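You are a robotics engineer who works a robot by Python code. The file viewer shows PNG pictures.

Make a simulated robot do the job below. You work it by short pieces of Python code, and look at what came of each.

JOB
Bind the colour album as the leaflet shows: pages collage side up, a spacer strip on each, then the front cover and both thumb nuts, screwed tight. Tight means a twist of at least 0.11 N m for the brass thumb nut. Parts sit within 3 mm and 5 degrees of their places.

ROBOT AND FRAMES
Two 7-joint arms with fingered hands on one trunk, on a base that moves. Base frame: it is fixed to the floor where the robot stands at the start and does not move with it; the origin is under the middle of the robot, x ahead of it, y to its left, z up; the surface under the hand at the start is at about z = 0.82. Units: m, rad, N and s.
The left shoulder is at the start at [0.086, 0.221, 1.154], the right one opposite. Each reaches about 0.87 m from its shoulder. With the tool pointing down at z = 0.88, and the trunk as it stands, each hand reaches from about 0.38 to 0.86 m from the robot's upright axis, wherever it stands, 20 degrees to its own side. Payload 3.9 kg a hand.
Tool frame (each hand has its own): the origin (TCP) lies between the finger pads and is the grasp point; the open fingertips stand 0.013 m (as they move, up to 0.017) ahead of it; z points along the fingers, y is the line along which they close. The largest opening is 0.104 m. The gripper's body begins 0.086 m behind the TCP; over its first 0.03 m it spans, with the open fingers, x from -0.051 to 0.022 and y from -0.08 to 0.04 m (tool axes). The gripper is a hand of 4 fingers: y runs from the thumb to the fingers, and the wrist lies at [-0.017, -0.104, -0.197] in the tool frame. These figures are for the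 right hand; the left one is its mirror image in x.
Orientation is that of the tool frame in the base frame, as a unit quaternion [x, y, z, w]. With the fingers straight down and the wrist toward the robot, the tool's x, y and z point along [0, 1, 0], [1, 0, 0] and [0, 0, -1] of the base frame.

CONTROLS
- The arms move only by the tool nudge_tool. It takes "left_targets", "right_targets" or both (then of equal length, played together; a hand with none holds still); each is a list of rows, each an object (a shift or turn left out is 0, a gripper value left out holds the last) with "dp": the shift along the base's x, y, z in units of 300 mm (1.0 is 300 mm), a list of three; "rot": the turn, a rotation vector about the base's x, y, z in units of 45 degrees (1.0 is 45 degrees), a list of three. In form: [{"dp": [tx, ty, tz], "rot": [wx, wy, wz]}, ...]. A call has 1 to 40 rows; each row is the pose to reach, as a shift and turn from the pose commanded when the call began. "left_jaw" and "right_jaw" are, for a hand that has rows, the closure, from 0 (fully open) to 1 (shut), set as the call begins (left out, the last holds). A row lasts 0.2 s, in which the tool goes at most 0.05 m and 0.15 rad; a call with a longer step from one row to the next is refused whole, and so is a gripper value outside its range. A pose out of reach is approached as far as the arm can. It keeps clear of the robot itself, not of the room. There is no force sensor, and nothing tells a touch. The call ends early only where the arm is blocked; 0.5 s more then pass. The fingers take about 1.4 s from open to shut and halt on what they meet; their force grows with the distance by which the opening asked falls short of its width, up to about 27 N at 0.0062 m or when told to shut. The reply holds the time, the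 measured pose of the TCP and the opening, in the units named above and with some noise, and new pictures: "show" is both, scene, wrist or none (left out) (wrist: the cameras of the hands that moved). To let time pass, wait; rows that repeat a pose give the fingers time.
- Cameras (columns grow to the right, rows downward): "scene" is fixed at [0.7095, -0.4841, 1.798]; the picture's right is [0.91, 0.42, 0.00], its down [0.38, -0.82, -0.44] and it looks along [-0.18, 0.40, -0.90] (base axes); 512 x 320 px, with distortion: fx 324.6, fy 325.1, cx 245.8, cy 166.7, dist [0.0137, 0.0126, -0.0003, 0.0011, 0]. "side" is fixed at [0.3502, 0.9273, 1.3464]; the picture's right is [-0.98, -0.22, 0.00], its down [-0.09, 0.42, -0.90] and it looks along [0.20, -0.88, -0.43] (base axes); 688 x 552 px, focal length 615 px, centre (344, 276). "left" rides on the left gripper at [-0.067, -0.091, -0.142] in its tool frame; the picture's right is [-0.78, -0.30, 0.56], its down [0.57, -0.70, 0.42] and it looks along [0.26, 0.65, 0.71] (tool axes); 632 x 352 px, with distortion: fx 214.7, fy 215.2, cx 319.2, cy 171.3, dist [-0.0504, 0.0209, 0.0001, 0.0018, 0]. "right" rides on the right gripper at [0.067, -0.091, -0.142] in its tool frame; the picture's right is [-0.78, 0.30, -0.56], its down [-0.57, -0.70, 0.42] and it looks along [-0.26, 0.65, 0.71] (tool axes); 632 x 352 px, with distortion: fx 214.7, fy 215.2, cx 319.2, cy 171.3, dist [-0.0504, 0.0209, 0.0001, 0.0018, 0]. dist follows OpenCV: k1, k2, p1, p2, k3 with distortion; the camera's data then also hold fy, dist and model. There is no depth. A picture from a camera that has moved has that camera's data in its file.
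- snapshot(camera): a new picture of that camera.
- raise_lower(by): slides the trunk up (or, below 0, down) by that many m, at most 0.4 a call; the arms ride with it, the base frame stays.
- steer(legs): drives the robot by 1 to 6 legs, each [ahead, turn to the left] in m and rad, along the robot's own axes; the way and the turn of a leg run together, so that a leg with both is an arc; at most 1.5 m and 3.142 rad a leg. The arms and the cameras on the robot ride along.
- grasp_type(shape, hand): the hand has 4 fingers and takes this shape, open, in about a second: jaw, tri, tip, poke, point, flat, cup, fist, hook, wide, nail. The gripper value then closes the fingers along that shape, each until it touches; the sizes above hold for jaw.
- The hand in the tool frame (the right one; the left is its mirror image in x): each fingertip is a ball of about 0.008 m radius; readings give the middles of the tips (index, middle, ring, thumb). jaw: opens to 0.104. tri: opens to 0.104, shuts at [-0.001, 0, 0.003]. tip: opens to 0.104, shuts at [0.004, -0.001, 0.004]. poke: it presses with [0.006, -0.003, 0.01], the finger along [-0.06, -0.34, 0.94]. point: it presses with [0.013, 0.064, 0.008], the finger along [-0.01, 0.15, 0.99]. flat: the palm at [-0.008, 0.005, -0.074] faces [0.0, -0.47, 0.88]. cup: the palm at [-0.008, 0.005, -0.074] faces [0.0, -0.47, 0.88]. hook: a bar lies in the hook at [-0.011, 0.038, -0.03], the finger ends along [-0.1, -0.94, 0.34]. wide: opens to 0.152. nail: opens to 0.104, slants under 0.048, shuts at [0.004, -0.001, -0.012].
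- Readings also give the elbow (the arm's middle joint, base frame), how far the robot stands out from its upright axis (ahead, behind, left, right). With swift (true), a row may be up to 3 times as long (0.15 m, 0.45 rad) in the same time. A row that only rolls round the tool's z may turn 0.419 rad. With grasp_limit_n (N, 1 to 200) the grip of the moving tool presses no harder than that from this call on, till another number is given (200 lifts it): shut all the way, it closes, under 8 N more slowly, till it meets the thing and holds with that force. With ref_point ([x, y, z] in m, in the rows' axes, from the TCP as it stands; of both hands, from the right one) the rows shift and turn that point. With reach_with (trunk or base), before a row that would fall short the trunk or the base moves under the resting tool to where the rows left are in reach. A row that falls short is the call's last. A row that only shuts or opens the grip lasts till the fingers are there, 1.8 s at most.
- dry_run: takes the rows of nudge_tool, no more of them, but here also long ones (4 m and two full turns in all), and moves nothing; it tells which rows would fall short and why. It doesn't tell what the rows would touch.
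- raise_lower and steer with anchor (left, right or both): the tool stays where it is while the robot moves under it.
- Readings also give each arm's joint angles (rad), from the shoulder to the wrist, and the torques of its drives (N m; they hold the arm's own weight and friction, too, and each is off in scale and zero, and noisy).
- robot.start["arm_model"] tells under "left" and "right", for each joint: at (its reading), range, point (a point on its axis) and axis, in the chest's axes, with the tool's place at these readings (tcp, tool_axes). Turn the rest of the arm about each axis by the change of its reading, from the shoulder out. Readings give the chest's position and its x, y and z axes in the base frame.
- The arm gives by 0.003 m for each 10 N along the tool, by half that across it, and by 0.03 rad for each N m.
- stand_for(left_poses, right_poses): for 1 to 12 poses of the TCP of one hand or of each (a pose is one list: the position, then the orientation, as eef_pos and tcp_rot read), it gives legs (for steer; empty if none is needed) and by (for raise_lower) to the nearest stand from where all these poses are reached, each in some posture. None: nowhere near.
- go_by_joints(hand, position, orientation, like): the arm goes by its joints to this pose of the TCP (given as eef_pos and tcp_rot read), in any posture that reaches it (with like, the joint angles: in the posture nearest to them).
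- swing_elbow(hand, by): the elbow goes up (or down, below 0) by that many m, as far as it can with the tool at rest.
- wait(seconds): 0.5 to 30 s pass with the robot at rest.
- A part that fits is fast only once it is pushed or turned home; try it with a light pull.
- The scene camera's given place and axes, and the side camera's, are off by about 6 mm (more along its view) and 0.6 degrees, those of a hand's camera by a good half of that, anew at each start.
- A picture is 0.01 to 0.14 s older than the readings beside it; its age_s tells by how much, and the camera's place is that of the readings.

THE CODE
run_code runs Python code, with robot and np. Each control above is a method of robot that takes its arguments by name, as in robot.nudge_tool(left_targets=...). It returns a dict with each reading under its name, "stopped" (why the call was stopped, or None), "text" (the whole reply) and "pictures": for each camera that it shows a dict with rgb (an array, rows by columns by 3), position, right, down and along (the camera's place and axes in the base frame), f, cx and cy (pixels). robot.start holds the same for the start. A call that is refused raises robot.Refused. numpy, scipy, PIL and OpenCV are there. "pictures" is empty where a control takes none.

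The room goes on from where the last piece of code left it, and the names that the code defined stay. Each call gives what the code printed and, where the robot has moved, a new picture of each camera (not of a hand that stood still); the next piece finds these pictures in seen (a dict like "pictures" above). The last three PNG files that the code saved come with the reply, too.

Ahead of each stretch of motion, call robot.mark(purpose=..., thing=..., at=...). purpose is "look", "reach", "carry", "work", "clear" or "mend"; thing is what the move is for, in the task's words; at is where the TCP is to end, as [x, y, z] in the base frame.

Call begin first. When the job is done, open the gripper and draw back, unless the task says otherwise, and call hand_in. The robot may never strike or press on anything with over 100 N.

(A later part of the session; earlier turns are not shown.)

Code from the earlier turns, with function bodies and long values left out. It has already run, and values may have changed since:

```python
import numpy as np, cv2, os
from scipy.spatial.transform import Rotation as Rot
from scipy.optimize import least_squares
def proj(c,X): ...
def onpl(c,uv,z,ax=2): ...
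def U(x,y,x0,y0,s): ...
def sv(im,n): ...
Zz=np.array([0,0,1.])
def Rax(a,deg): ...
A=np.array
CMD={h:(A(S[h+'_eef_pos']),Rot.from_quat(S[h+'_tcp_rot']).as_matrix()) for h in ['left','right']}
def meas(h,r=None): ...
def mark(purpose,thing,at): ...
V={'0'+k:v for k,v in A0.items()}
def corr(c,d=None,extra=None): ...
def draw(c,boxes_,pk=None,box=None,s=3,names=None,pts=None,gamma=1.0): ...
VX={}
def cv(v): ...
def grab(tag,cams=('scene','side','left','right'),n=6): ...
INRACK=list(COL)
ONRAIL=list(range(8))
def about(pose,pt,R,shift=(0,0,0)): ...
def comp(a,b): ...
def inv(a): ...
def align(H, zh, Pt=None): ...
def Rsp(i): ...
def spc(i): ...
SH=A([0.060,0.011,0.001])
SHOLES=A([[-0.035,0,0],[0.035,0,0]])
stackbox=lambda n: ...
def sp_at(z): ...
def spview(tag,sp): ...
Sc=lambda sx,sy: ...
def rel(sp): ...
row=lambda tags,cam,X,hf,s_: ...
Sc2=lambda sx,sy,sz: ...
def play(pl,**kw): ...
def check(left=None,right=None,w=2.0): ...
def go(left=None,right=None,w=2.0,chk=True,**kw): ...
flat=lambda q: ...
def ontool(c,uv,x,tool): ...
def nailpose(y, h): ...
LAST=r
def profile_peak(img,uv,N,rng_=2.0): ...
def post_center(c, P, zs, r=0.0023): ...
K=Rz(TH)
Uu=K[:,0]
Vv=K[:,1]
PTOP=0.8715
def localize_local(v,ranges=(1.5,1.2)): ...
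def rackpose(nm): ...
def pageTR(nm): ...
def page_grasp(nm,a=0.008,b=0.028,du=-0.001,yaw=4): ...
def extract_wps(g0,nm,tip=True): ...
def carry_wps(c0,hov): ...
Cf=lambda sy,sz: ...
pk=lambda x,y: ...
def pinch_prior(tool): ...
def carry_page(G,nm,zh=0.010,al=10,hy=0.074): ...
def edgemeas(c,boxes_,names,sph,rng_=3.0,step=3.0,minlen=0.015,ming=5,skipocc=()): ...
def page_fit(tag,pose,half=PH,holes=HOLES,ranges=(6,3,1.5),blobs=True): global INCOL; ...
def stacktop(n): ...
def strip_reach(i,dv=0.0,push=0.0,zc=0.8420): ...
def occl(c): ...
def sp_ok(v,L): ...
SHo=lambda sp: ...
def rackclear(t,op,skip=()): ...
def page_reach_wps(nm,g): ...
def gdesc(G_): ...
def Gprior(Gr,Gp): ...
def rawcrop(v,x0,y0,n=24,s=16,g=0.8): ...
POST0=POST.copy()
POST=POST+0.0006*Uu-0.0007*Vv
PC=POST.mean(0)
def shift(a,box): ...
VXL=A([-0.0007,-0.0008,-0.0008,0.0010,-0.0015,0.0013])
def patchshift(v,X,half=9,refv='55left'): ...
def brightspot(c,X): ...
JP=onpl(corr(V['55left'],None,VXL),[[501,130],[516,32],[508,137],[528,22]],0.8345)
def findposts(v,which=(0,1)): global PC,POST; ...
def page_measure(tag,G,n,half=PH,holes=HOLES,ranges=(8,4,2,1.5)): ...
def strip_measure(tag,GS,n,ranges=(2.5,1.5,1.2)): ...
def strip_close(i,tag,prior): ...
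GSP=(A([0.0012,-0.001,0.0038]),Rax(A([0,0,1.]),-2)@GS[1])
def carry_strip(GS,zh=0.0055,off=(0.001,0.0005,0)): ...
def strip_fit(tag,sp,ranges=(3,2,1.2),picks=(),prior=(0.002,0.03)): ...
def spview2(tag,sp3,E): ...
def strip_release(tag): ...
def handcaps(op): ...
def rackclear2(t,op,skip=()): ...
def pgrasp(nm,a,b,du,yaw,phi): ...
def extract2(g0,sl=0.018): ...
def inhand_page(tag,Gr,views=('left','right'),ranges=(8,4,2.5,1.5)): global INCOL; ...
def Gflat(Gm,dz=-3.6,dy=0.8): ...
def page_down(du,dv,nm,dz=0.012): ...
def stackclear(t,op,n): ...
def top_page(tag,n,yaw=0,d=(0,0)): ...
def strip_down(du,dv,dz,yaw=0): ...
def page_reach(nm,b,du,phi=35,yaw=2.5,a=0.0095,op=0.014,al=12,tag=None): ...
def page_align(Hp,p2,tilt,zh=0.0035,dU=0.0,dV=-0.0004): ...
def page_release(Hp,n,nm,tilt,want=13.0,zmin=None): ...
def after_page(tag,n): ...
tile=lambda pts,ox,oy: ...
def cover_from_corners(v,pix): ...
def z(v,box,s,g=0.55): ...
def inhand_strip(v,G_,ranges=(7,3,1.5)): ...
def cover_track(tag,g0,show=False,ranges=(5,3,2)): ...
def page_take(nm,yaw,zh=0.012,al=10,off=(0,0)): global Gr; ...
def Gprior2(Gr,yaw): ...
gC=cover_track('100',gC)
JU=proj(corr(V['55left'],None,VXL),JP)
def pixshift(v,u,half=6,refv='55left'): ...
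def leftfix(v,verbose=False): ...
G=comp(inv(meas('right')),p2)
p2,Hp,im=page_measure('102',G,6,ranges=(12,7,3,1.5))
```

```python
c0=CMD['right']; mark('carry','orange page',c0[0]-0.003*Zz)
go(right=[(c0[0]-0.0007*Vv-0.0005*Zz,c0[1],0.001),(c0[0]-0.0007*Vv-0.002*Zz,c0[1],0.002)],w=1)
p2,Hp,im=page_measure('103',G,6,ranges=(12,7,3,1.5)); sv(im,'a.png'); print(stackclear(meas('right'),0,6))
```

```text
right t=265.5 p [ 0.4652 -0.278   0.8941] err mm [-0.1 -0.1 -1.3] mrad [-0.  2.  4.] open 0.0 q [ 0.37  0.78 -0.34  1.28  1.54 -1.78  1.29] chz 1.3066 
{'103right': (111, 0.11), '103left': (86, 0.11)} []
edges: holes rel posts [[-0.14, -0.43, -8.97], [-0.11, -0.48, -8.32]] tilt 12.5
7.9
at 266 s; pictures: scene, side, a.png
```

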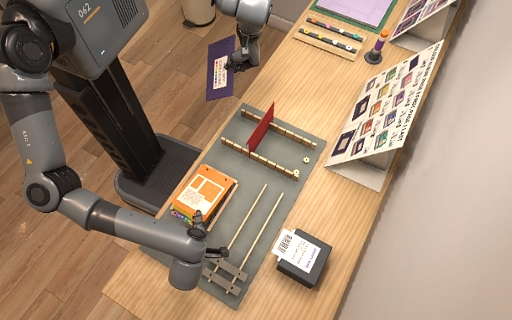

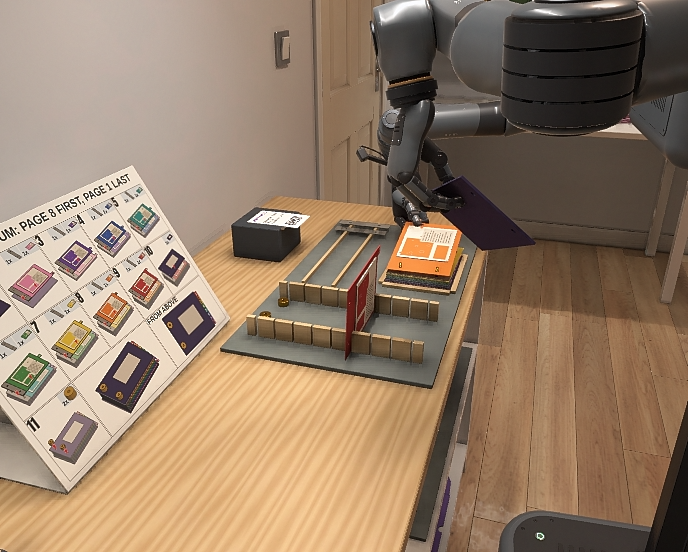

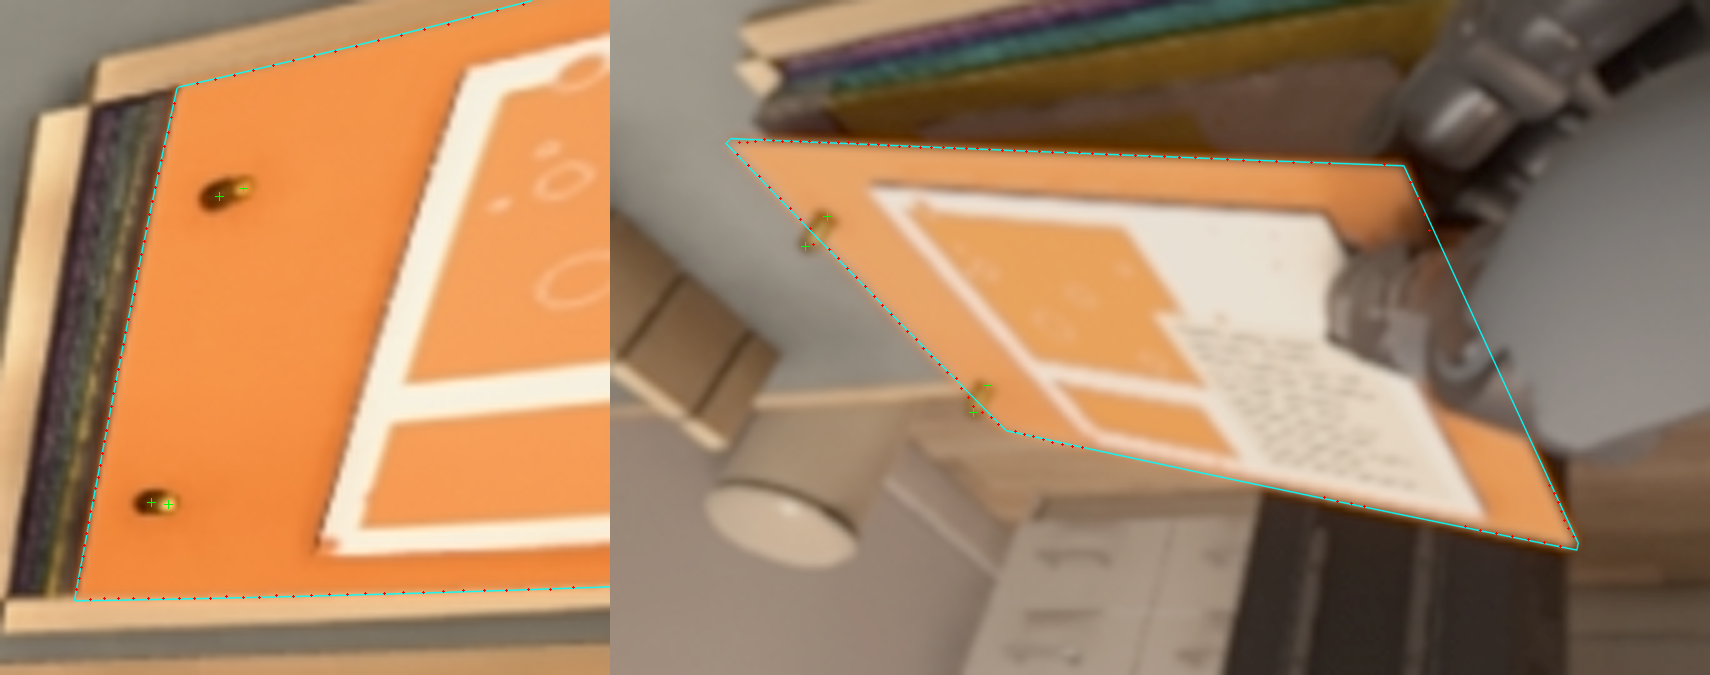

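```python
page_release(Hp,6,'orange page',12.5,want=12.5,zmin=Hp[:,2].mean()-0.002)
after_page('104',6); gC=cover_track('104',gC)
sv(z('104side',(375,235,475,300),10,0.7),'b.png')
```

```text
holes from 0.8629 to 0.8609 clear [2.8, 11.8, 25.5]
right t=266.3 p [ 0.4645 -0.279   0.8915] err mm [-0.9 -1.4 -1.9] mrad [-0.  2.  6.] open 0.0 q [ 0.37  0.78 -0.35  1.27  1.54 -1.78  1.29] chz 1.3066 
right t=269.6 p [ 0.4596 -0.3259  0.8924] err mm [-1.5 -1.5 -2. ] mrad [-4.  2. -0.] open 0.0139 q [ 0.37  0.87 -0.39  1.34  1.43 -1.8   1.38] chz 1.3066 
posts rel first [[1.16, -3.52], [1.07, -3.28]] span 70.1
104left 269.6 rot from first [-10.   -1.3   1.3] tips (x,y,depth) [[-0.5, -10.2, 25.9], [0.9, 7.2, 28.1], [0.6, 27.5, 28.3], [-7.4, -2.2, 25.1]]
at 270 s; pictures: scene, right, side, a.png, b.png
```

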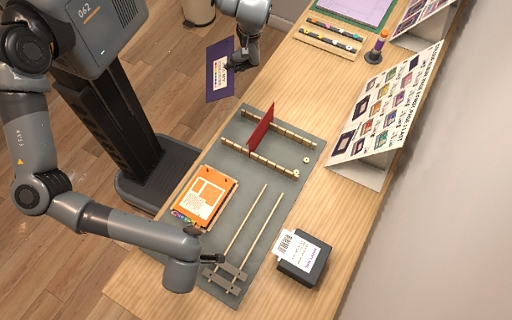

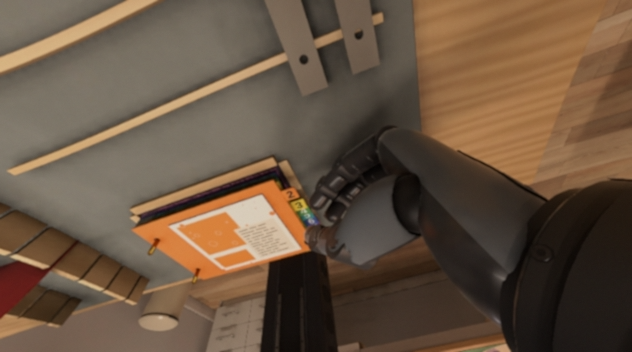

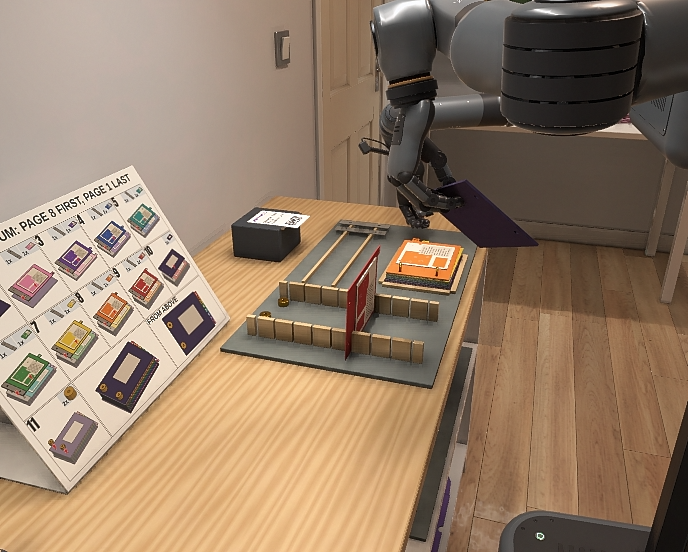

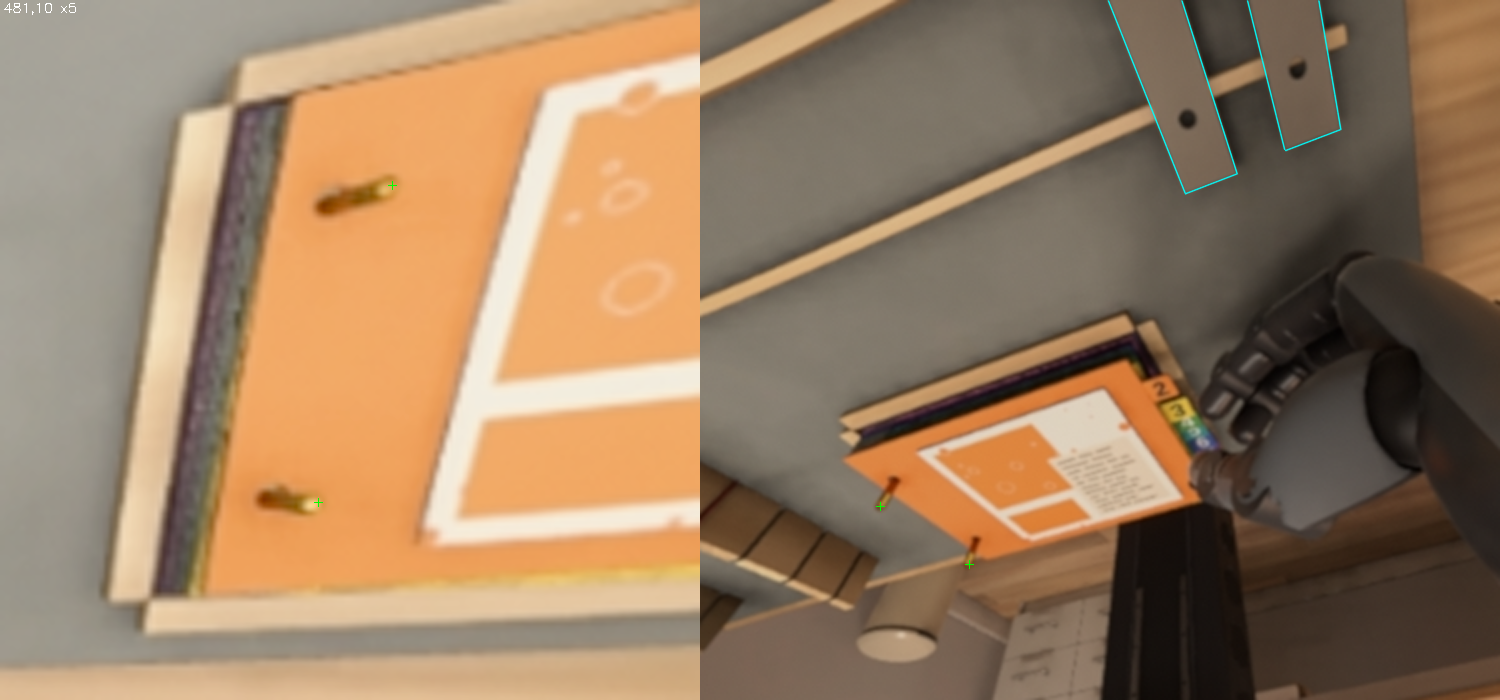

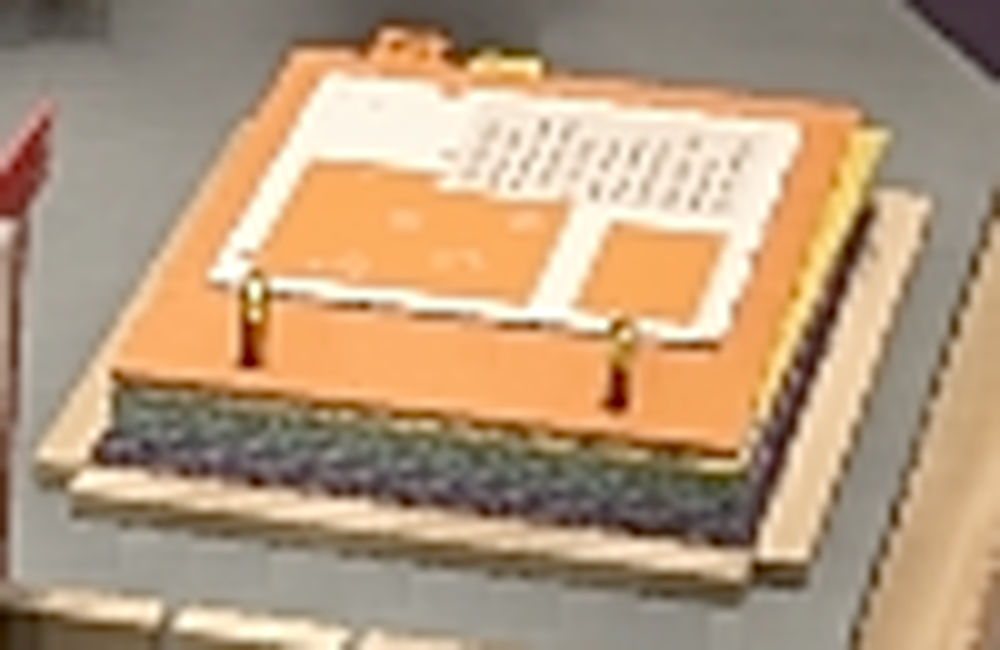

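```python
def setposts(v,uv):
    global POST,PC
    P=onpl(cv(v),uv,PTOP-0.0003); P[:,2]=PTOP; print('posts rel first',((P-POST0)@K*1e3)[:,:2].round(2).tolist()); return P
setposts('104left',[U(386,187,481,10,5),U(311,504,481,10,5)])
POST=POST0+A([[0.00071,-0.0025,0],[0.00067,-0.0021,0]])@K.T; PC=POST.mean(0)
strip_reach(6,dv=0.002,push=0.0,zc=0.8423)
```

```text
posts rel first [[1.01, -2.66], [0.74, -2.23]]
right t=275.4 p [ 0.6012 -0.3645  0.84  ] err mm [-1.1  0.1 -2.3] mrad [-2.  2. -6.] open 0.029 q [ 0.8   0.62 -0.41  0.55  1.49 -1.42 -1.76] chz 1.3066 
[[0.0084, 0.0221, 0.0038], [-0.0105, 0.0221, 0.004], [-0.0298, -0.0065, -0.0536], [-0.0007, -0.0229, 0.0029]] [[ -7.8393  24.109   -1.3018]
 [ 11.0599  23.9797  -1.5377]
 [  0.9555 -20.95    -0.3248]]
at 275 s; pictures: scene, right, side
```

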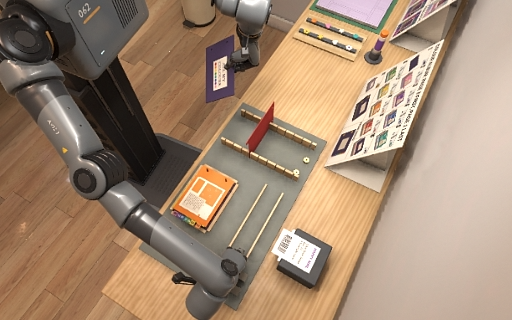

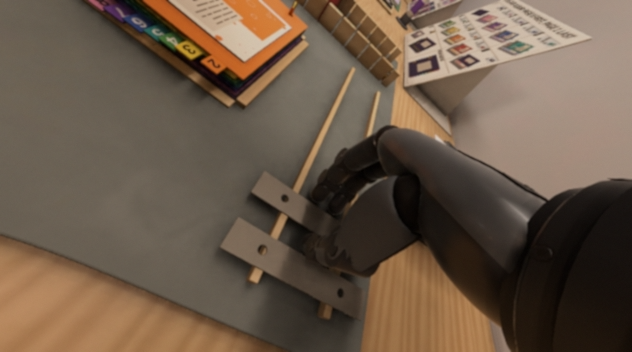

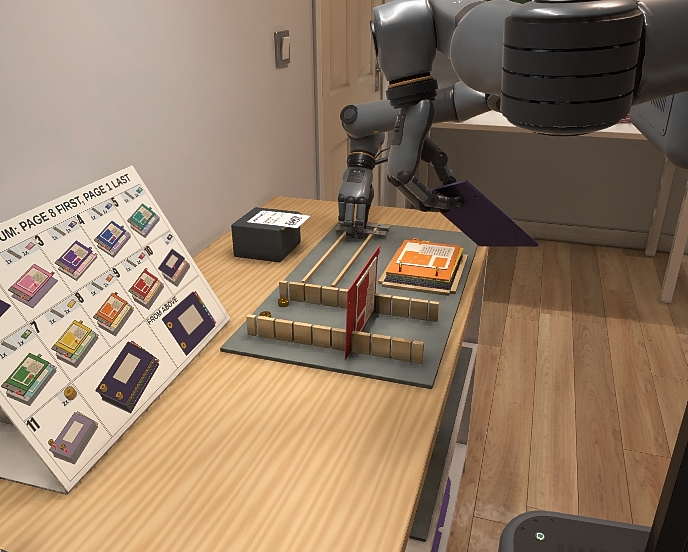

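```python
def strip_close(i,tag,prior,dz=0.0):
    t=(CMD['right'][0]+dz*Zz,CMD['right'][1]); mark('reach','spacer strip',t[0])
    play({'right':[t]*2},rjaw=1.0,grasp_limit_n=4); ONRAIL.remove(i)
    grab(tag,('right',),3); print(LAST['right_fingertips'])
    GS,sp,E=inhand_strip(tag+'right',prior)
    sv(draw(cv(tag+'right'),{'obj':(*sp,SH)},E[tag+'right'],box=(230,140,400,300),s=5,pts=sp[0]+SHOLES@sp[1].T,gamma=0.7),'a.png')
    return GS
GSP=(GSP[0],Rax(A([0,0,1.]),-1.5)@GSP[1])
GS=strip_close(6,'105',GSP,0.0005)
```

```text
right t=276.5 p [ 0.6014 -0.3649  0.8403] err mm [-0.9 -0.3 -2.5] mrad [-2.  2. -6.] open 0.0197 q [ 0.81  0.62 -0.41  0.54  1.49 -1.42 -1.76] chz 1.3066 
[[0.0083, 0.016, 0.0043], [-0.0115, 0.0162, 0.0039], [-0.0298, -0.0065, -0.0536], [-0.0001, -0.0211, 0.0026]]
{'105right': (47, 0.1)} []
in hand [-0.2308 -1.6279  3.712 ] yaw 2.71
at 276 s; pictures: scene, right, side, a.png
```

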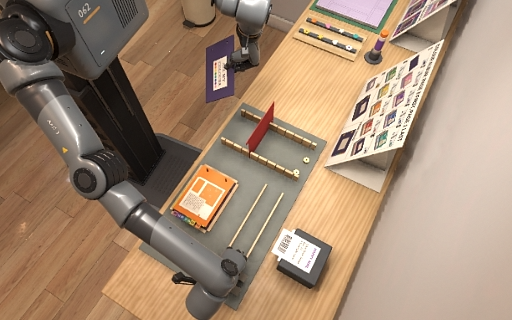

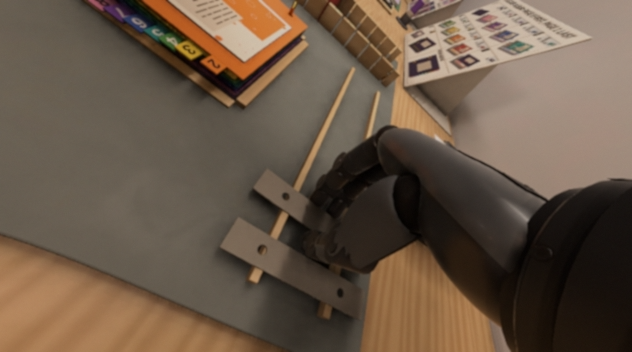

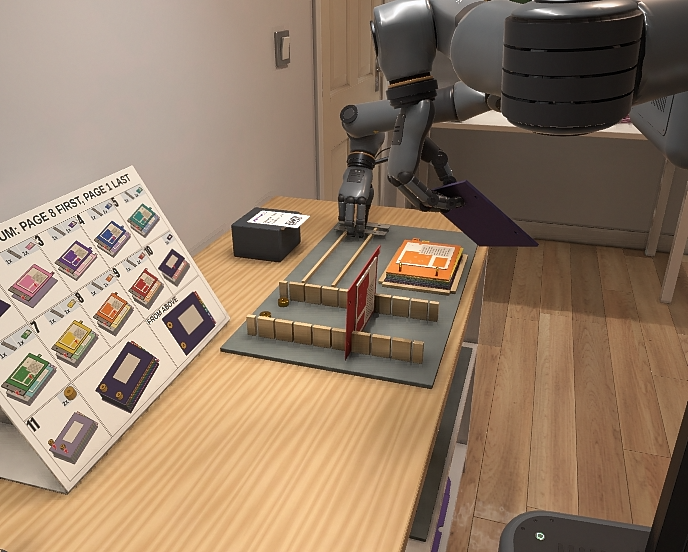

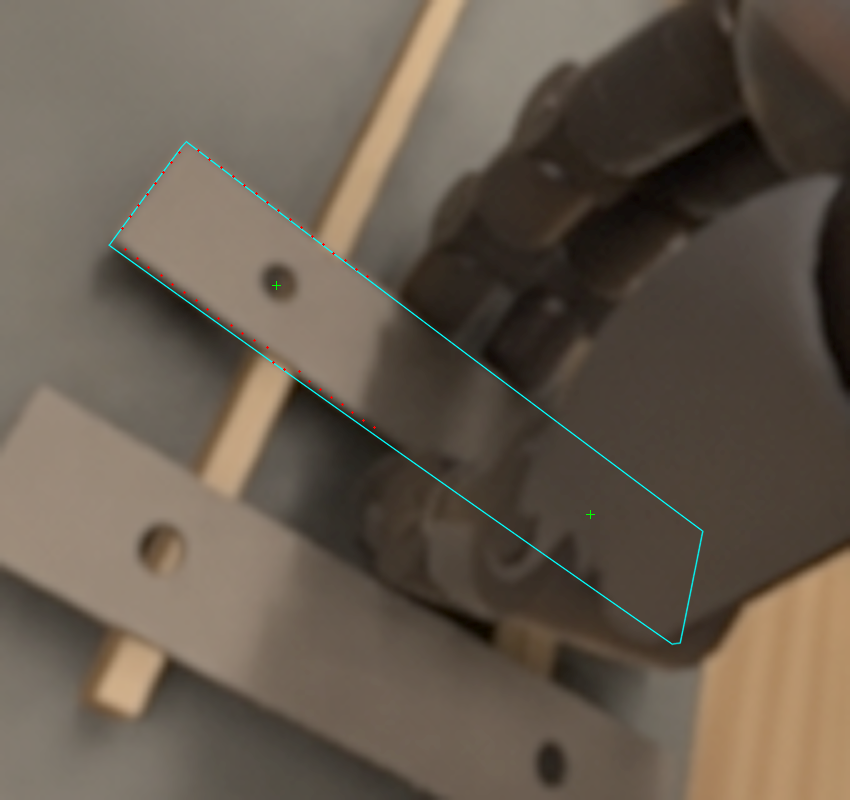

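```python
carry_strip(GS,zh=0.0055,off=(0.0007,0.0008,0))
sp2,E=strip_measure('106',GS,6,ranges=(4,2.5,1.5,1.2))
sv(spview2('106',sp2,E),'a.png'); gC=cover_track('106',gC)
```

```text
right t=280.0 p [ 0.4429 -0.1268  0.8783] err mm [-1.5  0.3 -2.4] mrad [-1. -1. -2.] open 0.0179 q [ 0.19  0.75 -0.56  1.98  1.2  -1.22 -0.85] chz 1.3062 
by readings ([[-0.88, 1.15, 3.12], [-0.85, 0.97, 3.08]], array([-0. , -0. , -0.1]))
{'106left': (42, 0.22), '106right': (48, 0.13), '106side': (28, 0.33)} []
([[-0.08, -0.23, 3.5], [-0.02, 1.64, 3.47]], array([ 0.3, -0. , -1.8]))
106left 280.0 rot from first [-10.4  -0.8   1.4] tips (x,y,depth) [[-0.6, -9.9, 26.4], [1.0, 7.5, 28.5], [0.7, 27.8, 28.6], [-8.3, -3.0, 24.9]]
at 280 s; pictures: scene, right, side, a.png
```

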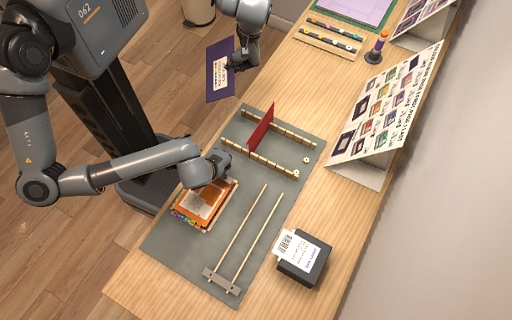

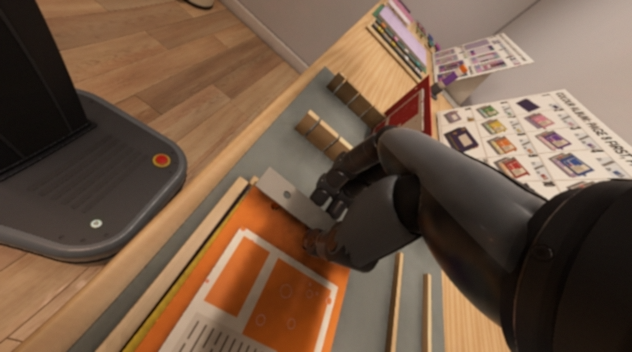

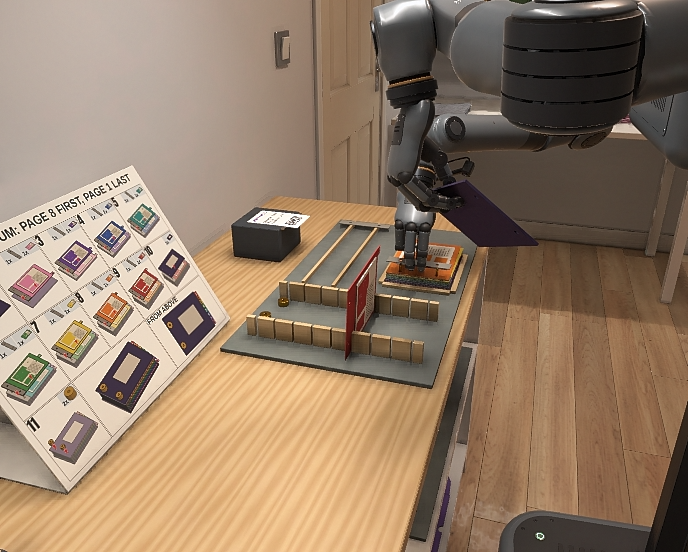

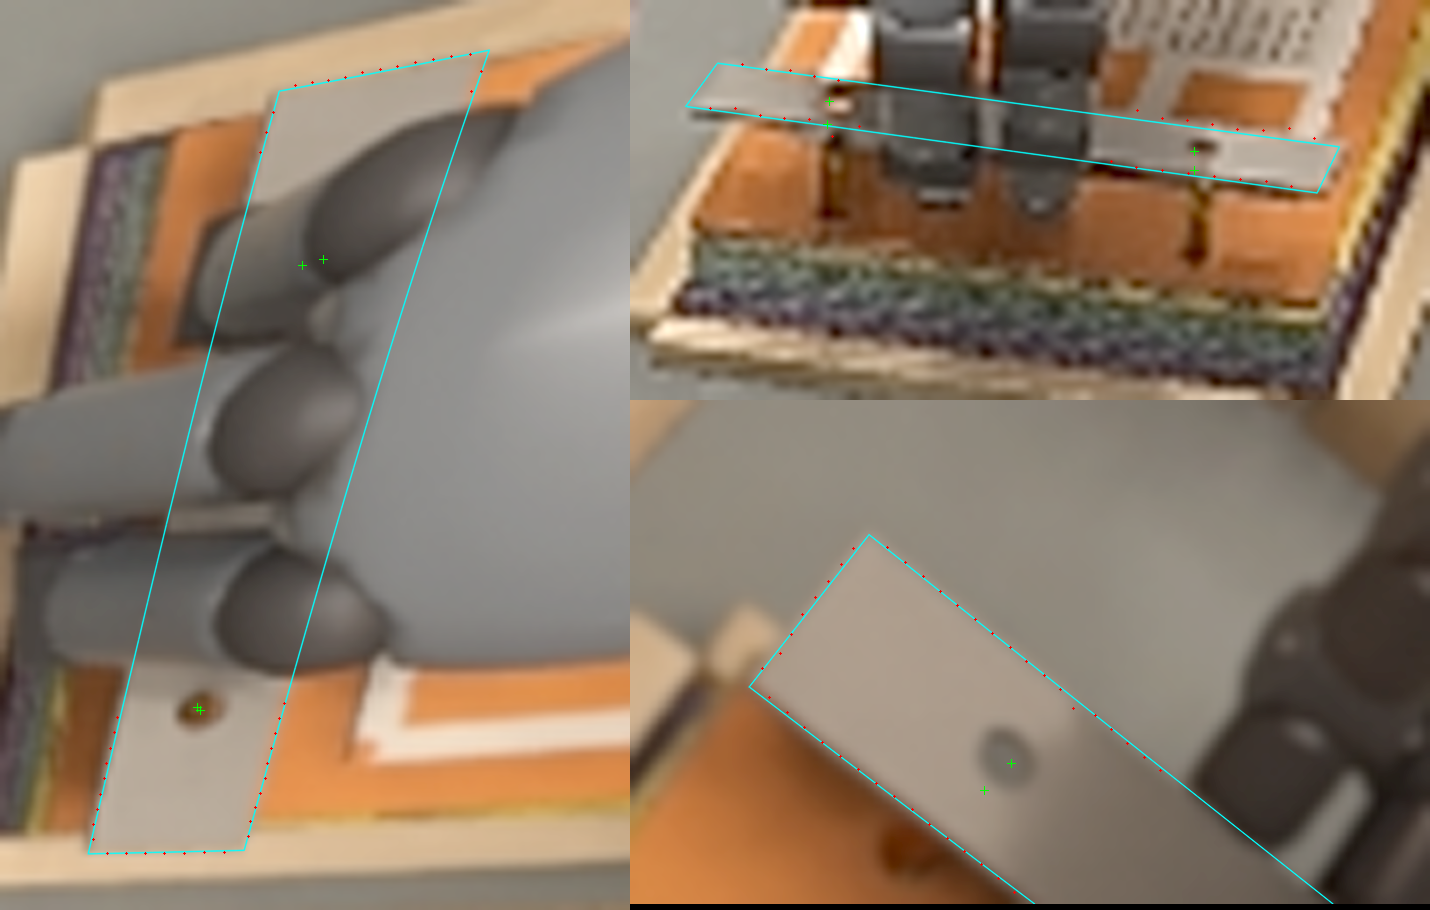

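```python
GS=comp(inv(meas('right')),sp2); H=SHo(sp2)
t1=align(H,PTOP+0.0024,POST+0.0004*Vv+0.0003*Uu)
mark('carry','spacer strip 7',t1[0])
go(right=[(*t1,0.004)],w=1)
sp2,E=strip_measure('107',GS,6)
sv(spview2('107',sp2,E),'a.png')
```

```text
right t=280.6 p [ 0.443  -0.128   0.8772] err mm [-1.6 -0.5 -2.4] mrad [ 1. -1. -1.] open 0.018 q [ 0.2   0.75 -0.56  1.96  1.22 -1.23 -0.88] chz 1.3062 
by readings ([[0.2, -0.4, 2.38], [0.23, -0.49, 2.38]], array([ 0.4, -0. , -0.2]))
{'107left': (44, 0.11), '107right': (47, 0.08), '107side': (28, 0.19)} []
([[0.46, 0.79, 2.69], [0.49, 1.14, 3.31]], array([-0.2,  0.5, -0.6]))
at 281 s; pictures: scene, side, a.png
```

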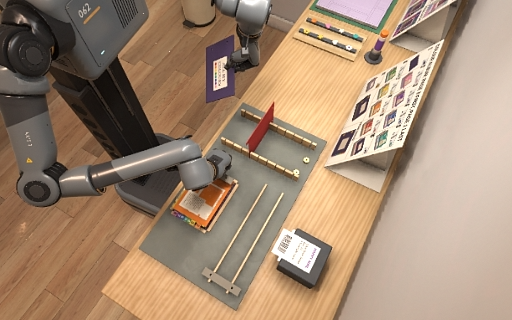

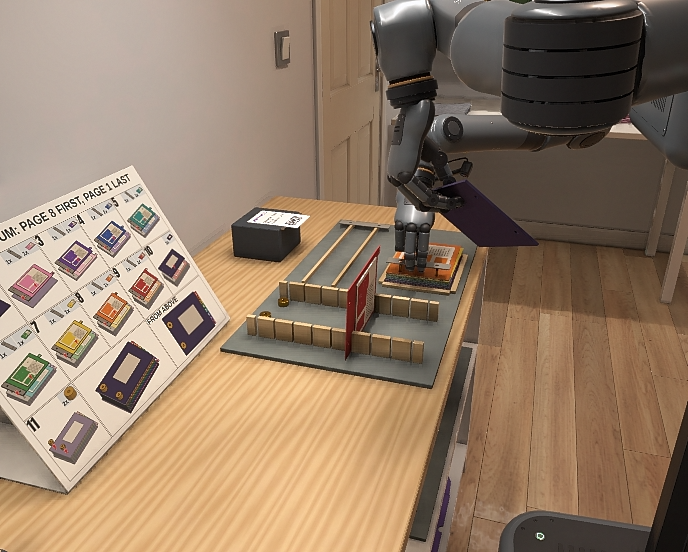

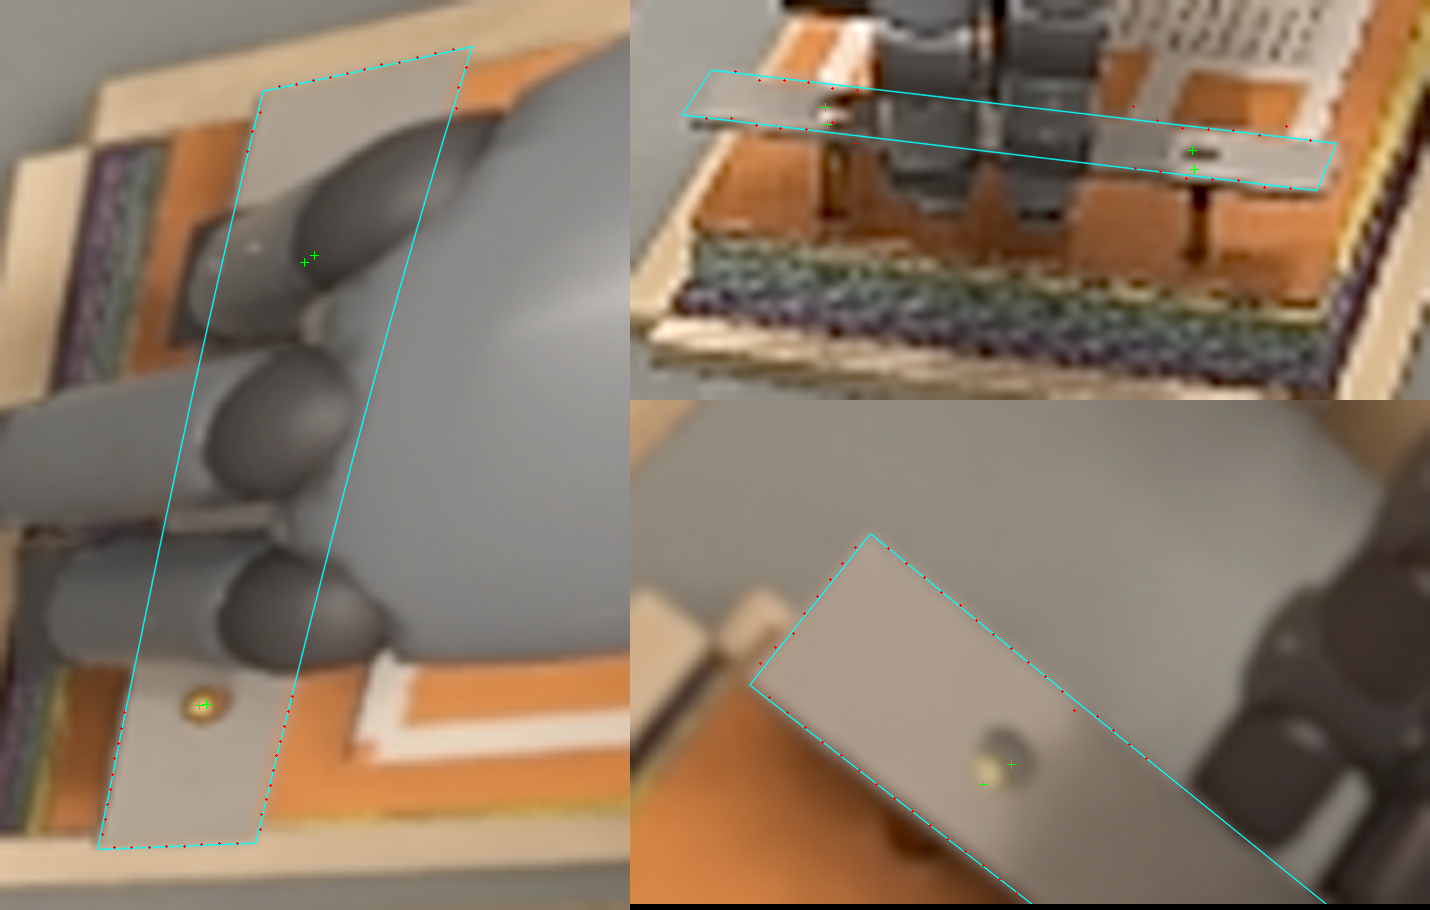

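```python
GS=comp(inv(meas('right')),sp2)
strip_down(-0.0002,-0.0006,0.0055,0.25)
sp2,E=strip_measure('108',GS,6)
sv(spview2('108',sp2,E),'a.png')
```

```text
right t=281.6 p [ 0.4426 -0.1282  0.8736] err mm [-1.8 -0.2 -0.5] mrad [ 1. -1. -5.] open 0.0182 q [ 0.2   0.75 -0.56  1.95  1.22 -1.22 -0.89] chz 1.3062 
by readings ([[0.08, 0.55, -0.91], [0.11, 0.91, -0.29]], array([-0.2,  0.5, -0.6]))
{'108left': (38, 0.11), '108right': (45, 0.1), '108side': (28, 0.29)} []
([[-0.15, -1.08, -0.46], [0.01, 0.67, -4.29]], array([ 0.3, -3.1, -1.7]))
at 282 s; pictures: scene, right, side, a.png
```

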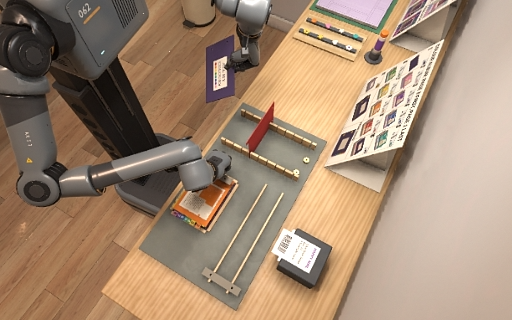

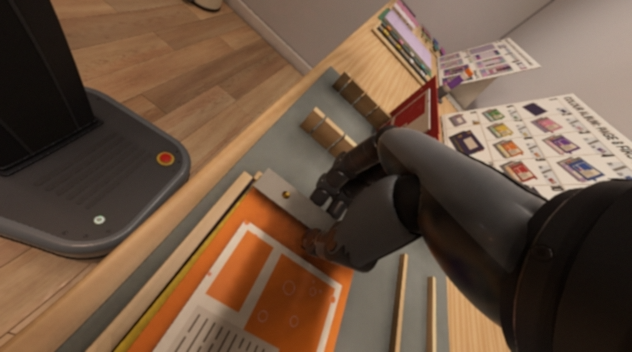

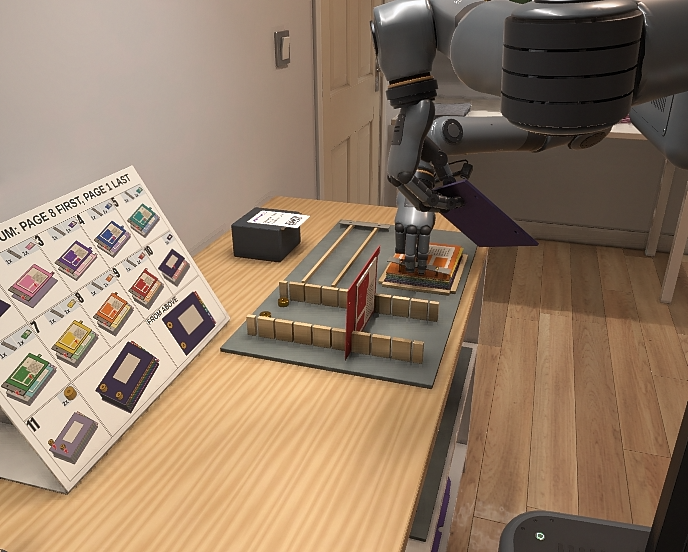

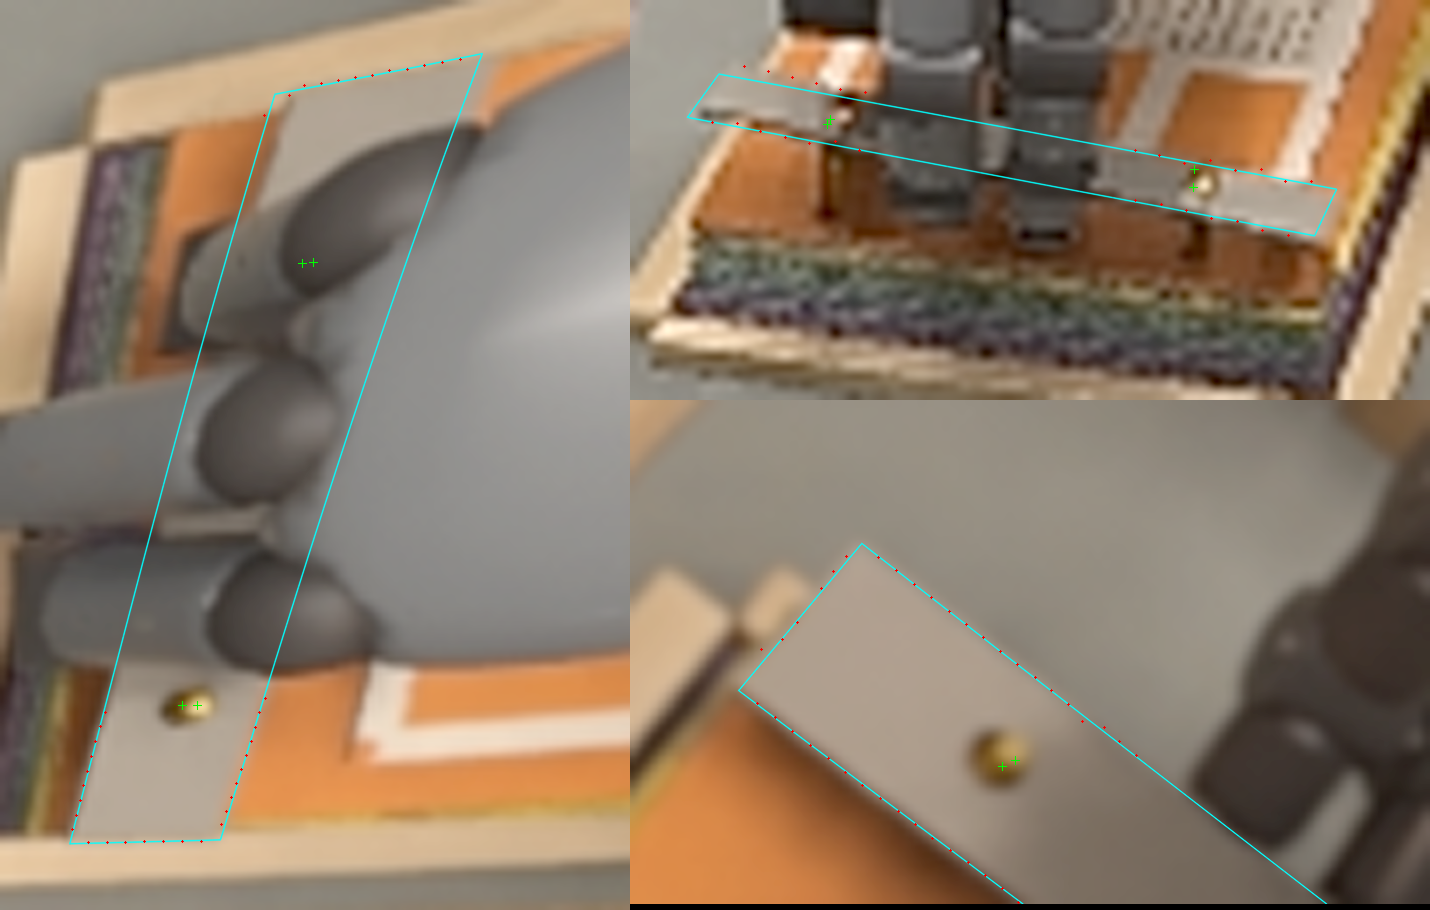

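```python
H=SHo(sp2); s0=about(about(sp2,H[1],Rax(Vv,-1.0)),H[1],Rax(Zz,-0.8))
sp2,E=strip_fit('108',s0,ranges=(2.5,1.5,1.2),prior=(0.003,0.08))
sv(spview2('108',sp2,E),'a.png'); print(LAST['right_fingertips'])
g_=comp(inv(meas('right')),sp2); print(g_[0],np.degrees(Rot.from_matrix(GS[1].T@g_[1]).as_rotvec()))
sv(np.hstack([z(v,(383,250,423,280),20,0.6) for v in ('107side','108side')]),'b.png')
```

```text
{'108left': (44, 0.08), '108right': (47, 0.05), '108side': (27, 0.19)} []
([[-0.42, -2.01, 1.19], [-0.13, 0.57, -4.12]], array([ 0.7, -4.4, -2.4]))
[[0.0074, 0.0176, 0.0037], [-0.0104, 0.0153, 0.004], [-0.0303, -0.0066, -0.0609], [0.0009, -0.0186, 0.0039]]
[-0.0009 -0.0021  0.0036] [ 0.8913 -4.8682 -1.8069]
at 282 s; pictures: a.png, b.png
```

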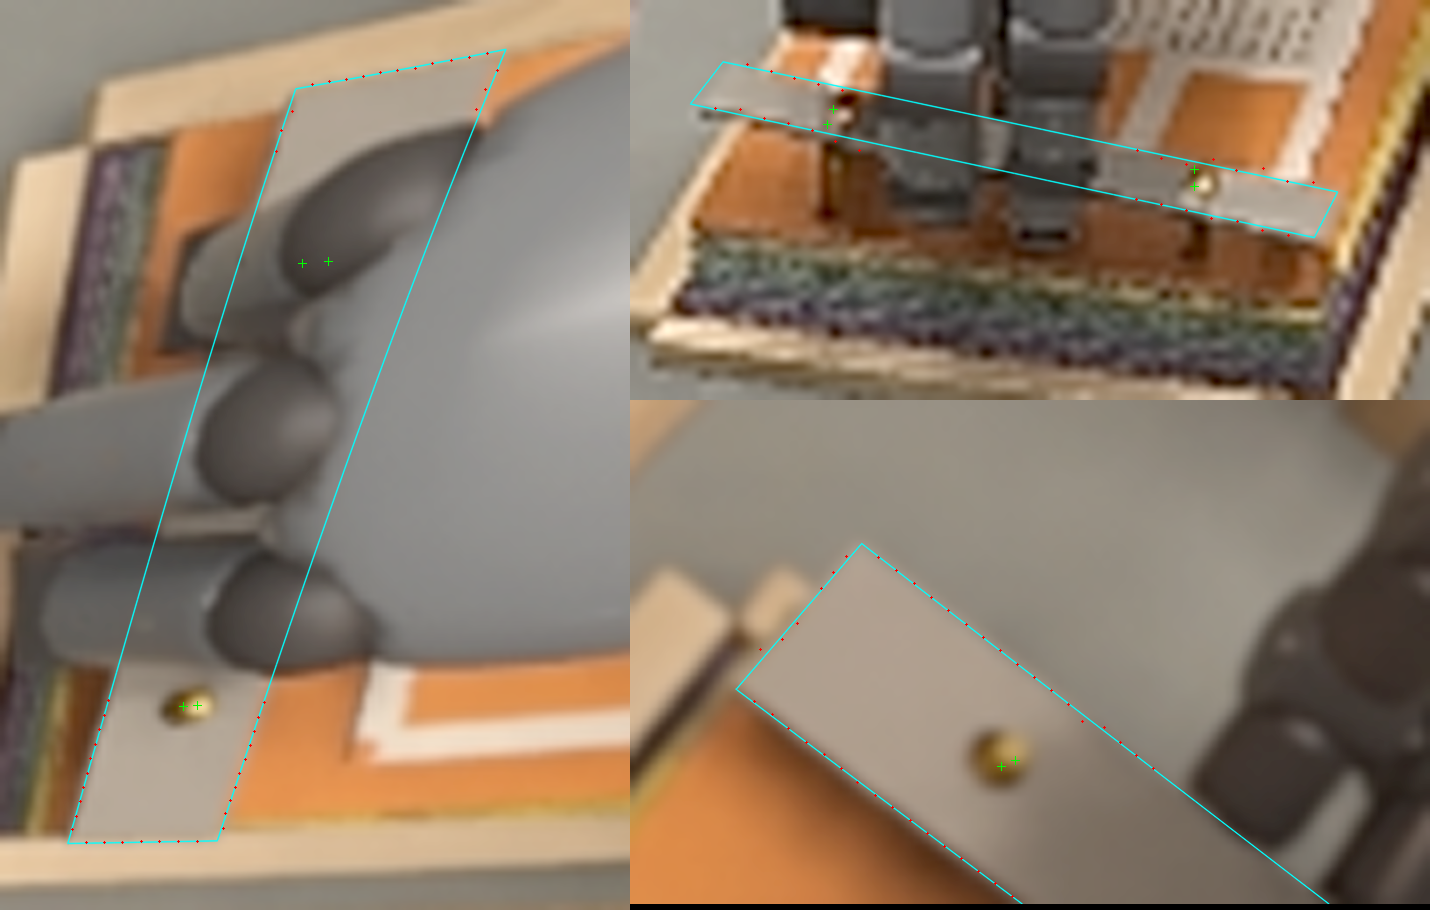

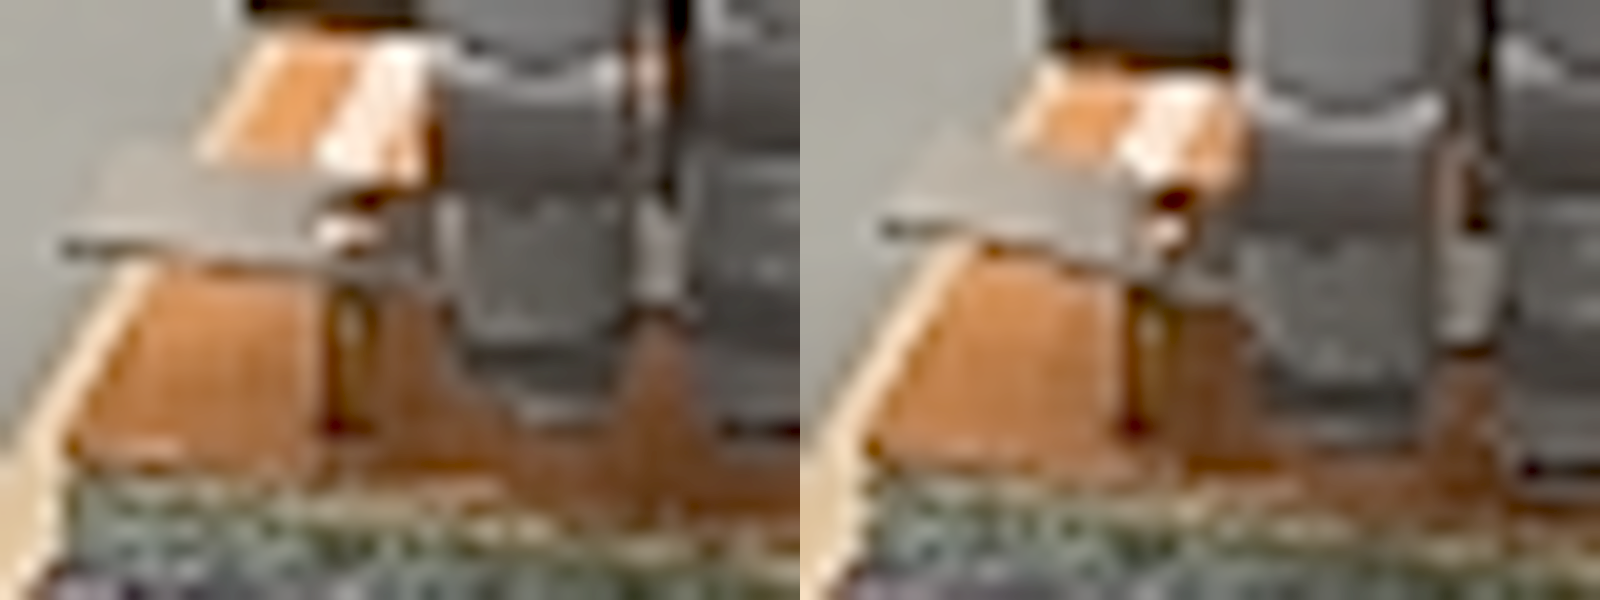

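```python
print(LAST['t'],meas('right')[0],CMD['right'][0],LAST['right_opening'],INRACK,ONRAIL)
print(rel(sp2))
r=robot.snapshot(camera='side'); print(r.get('t'),r.get('right_eef_pos'))
sv(cv2.resize(r['pictures']['side']['rgb'][235:295,375:475],None,fx=10,fy=10,interpolation=cv2.INTER_CUBIC),'a.png')
```

```text
281.6 [ 0.4426 -0.1282  0.8736] [ 0.4444 -0.128   0.8741] 0.0182 ['red'] [7]
([[-0.42, -2.01, 1.19], [-0.13, 0.57, -4.12]], array([ 0.7, -4.4, -2.4]))
None None
at 282 s; pictures: a.png
```

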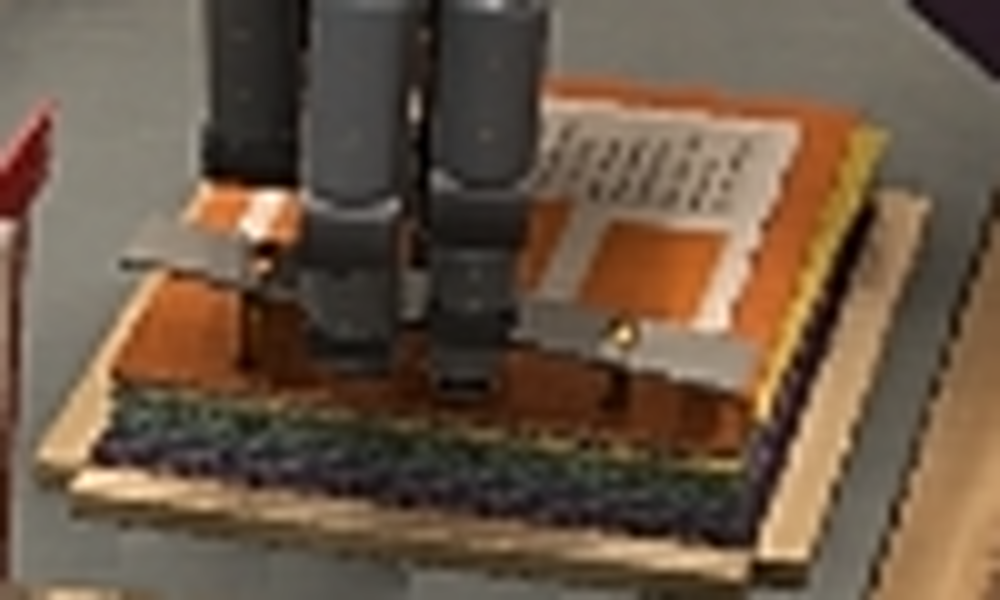

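```python
GS=comp(inv(meas('right')),sp2); H=SHo(sp2)
t1=about(CMD['right'],H[1],Rax(Zz,+1.7),+0.0006*Uu-0.0002*Vv)
mark('carry','spacer strip',t1[0])
go(right=[(*t1,0.001,0.02)],w=1)
sp2,E=strip_measure('109',GS,7)
sv(spview2('109',sp2,E),'a.png')
```

```text
right t=282.3 p [ 0.444  -0.1275  0.872 ] err mm [-1.  -0.3 -2.1] mrad [ 1.  1. -7.] open 0.0182 q [ 0.21  0.75 -0.57  1.94  1.24 -1.23 -0.92] chz 1.3062 
by readings ([[0.99, -0.18, -0.48], [1.22, 0.44, -5.65]], array([ 0.7, -4.2, -0.8]))
{'109left': (42, 0.13), '109right': (48, 0.06), '109side': (29, 0.17)} []
([[0.2, -0.01, -1.18], [0.29, 0.68, -4.06]], array([ 1. , -2.4, -0.8]))
at 282 s; pictures: scene, side, a.png
```

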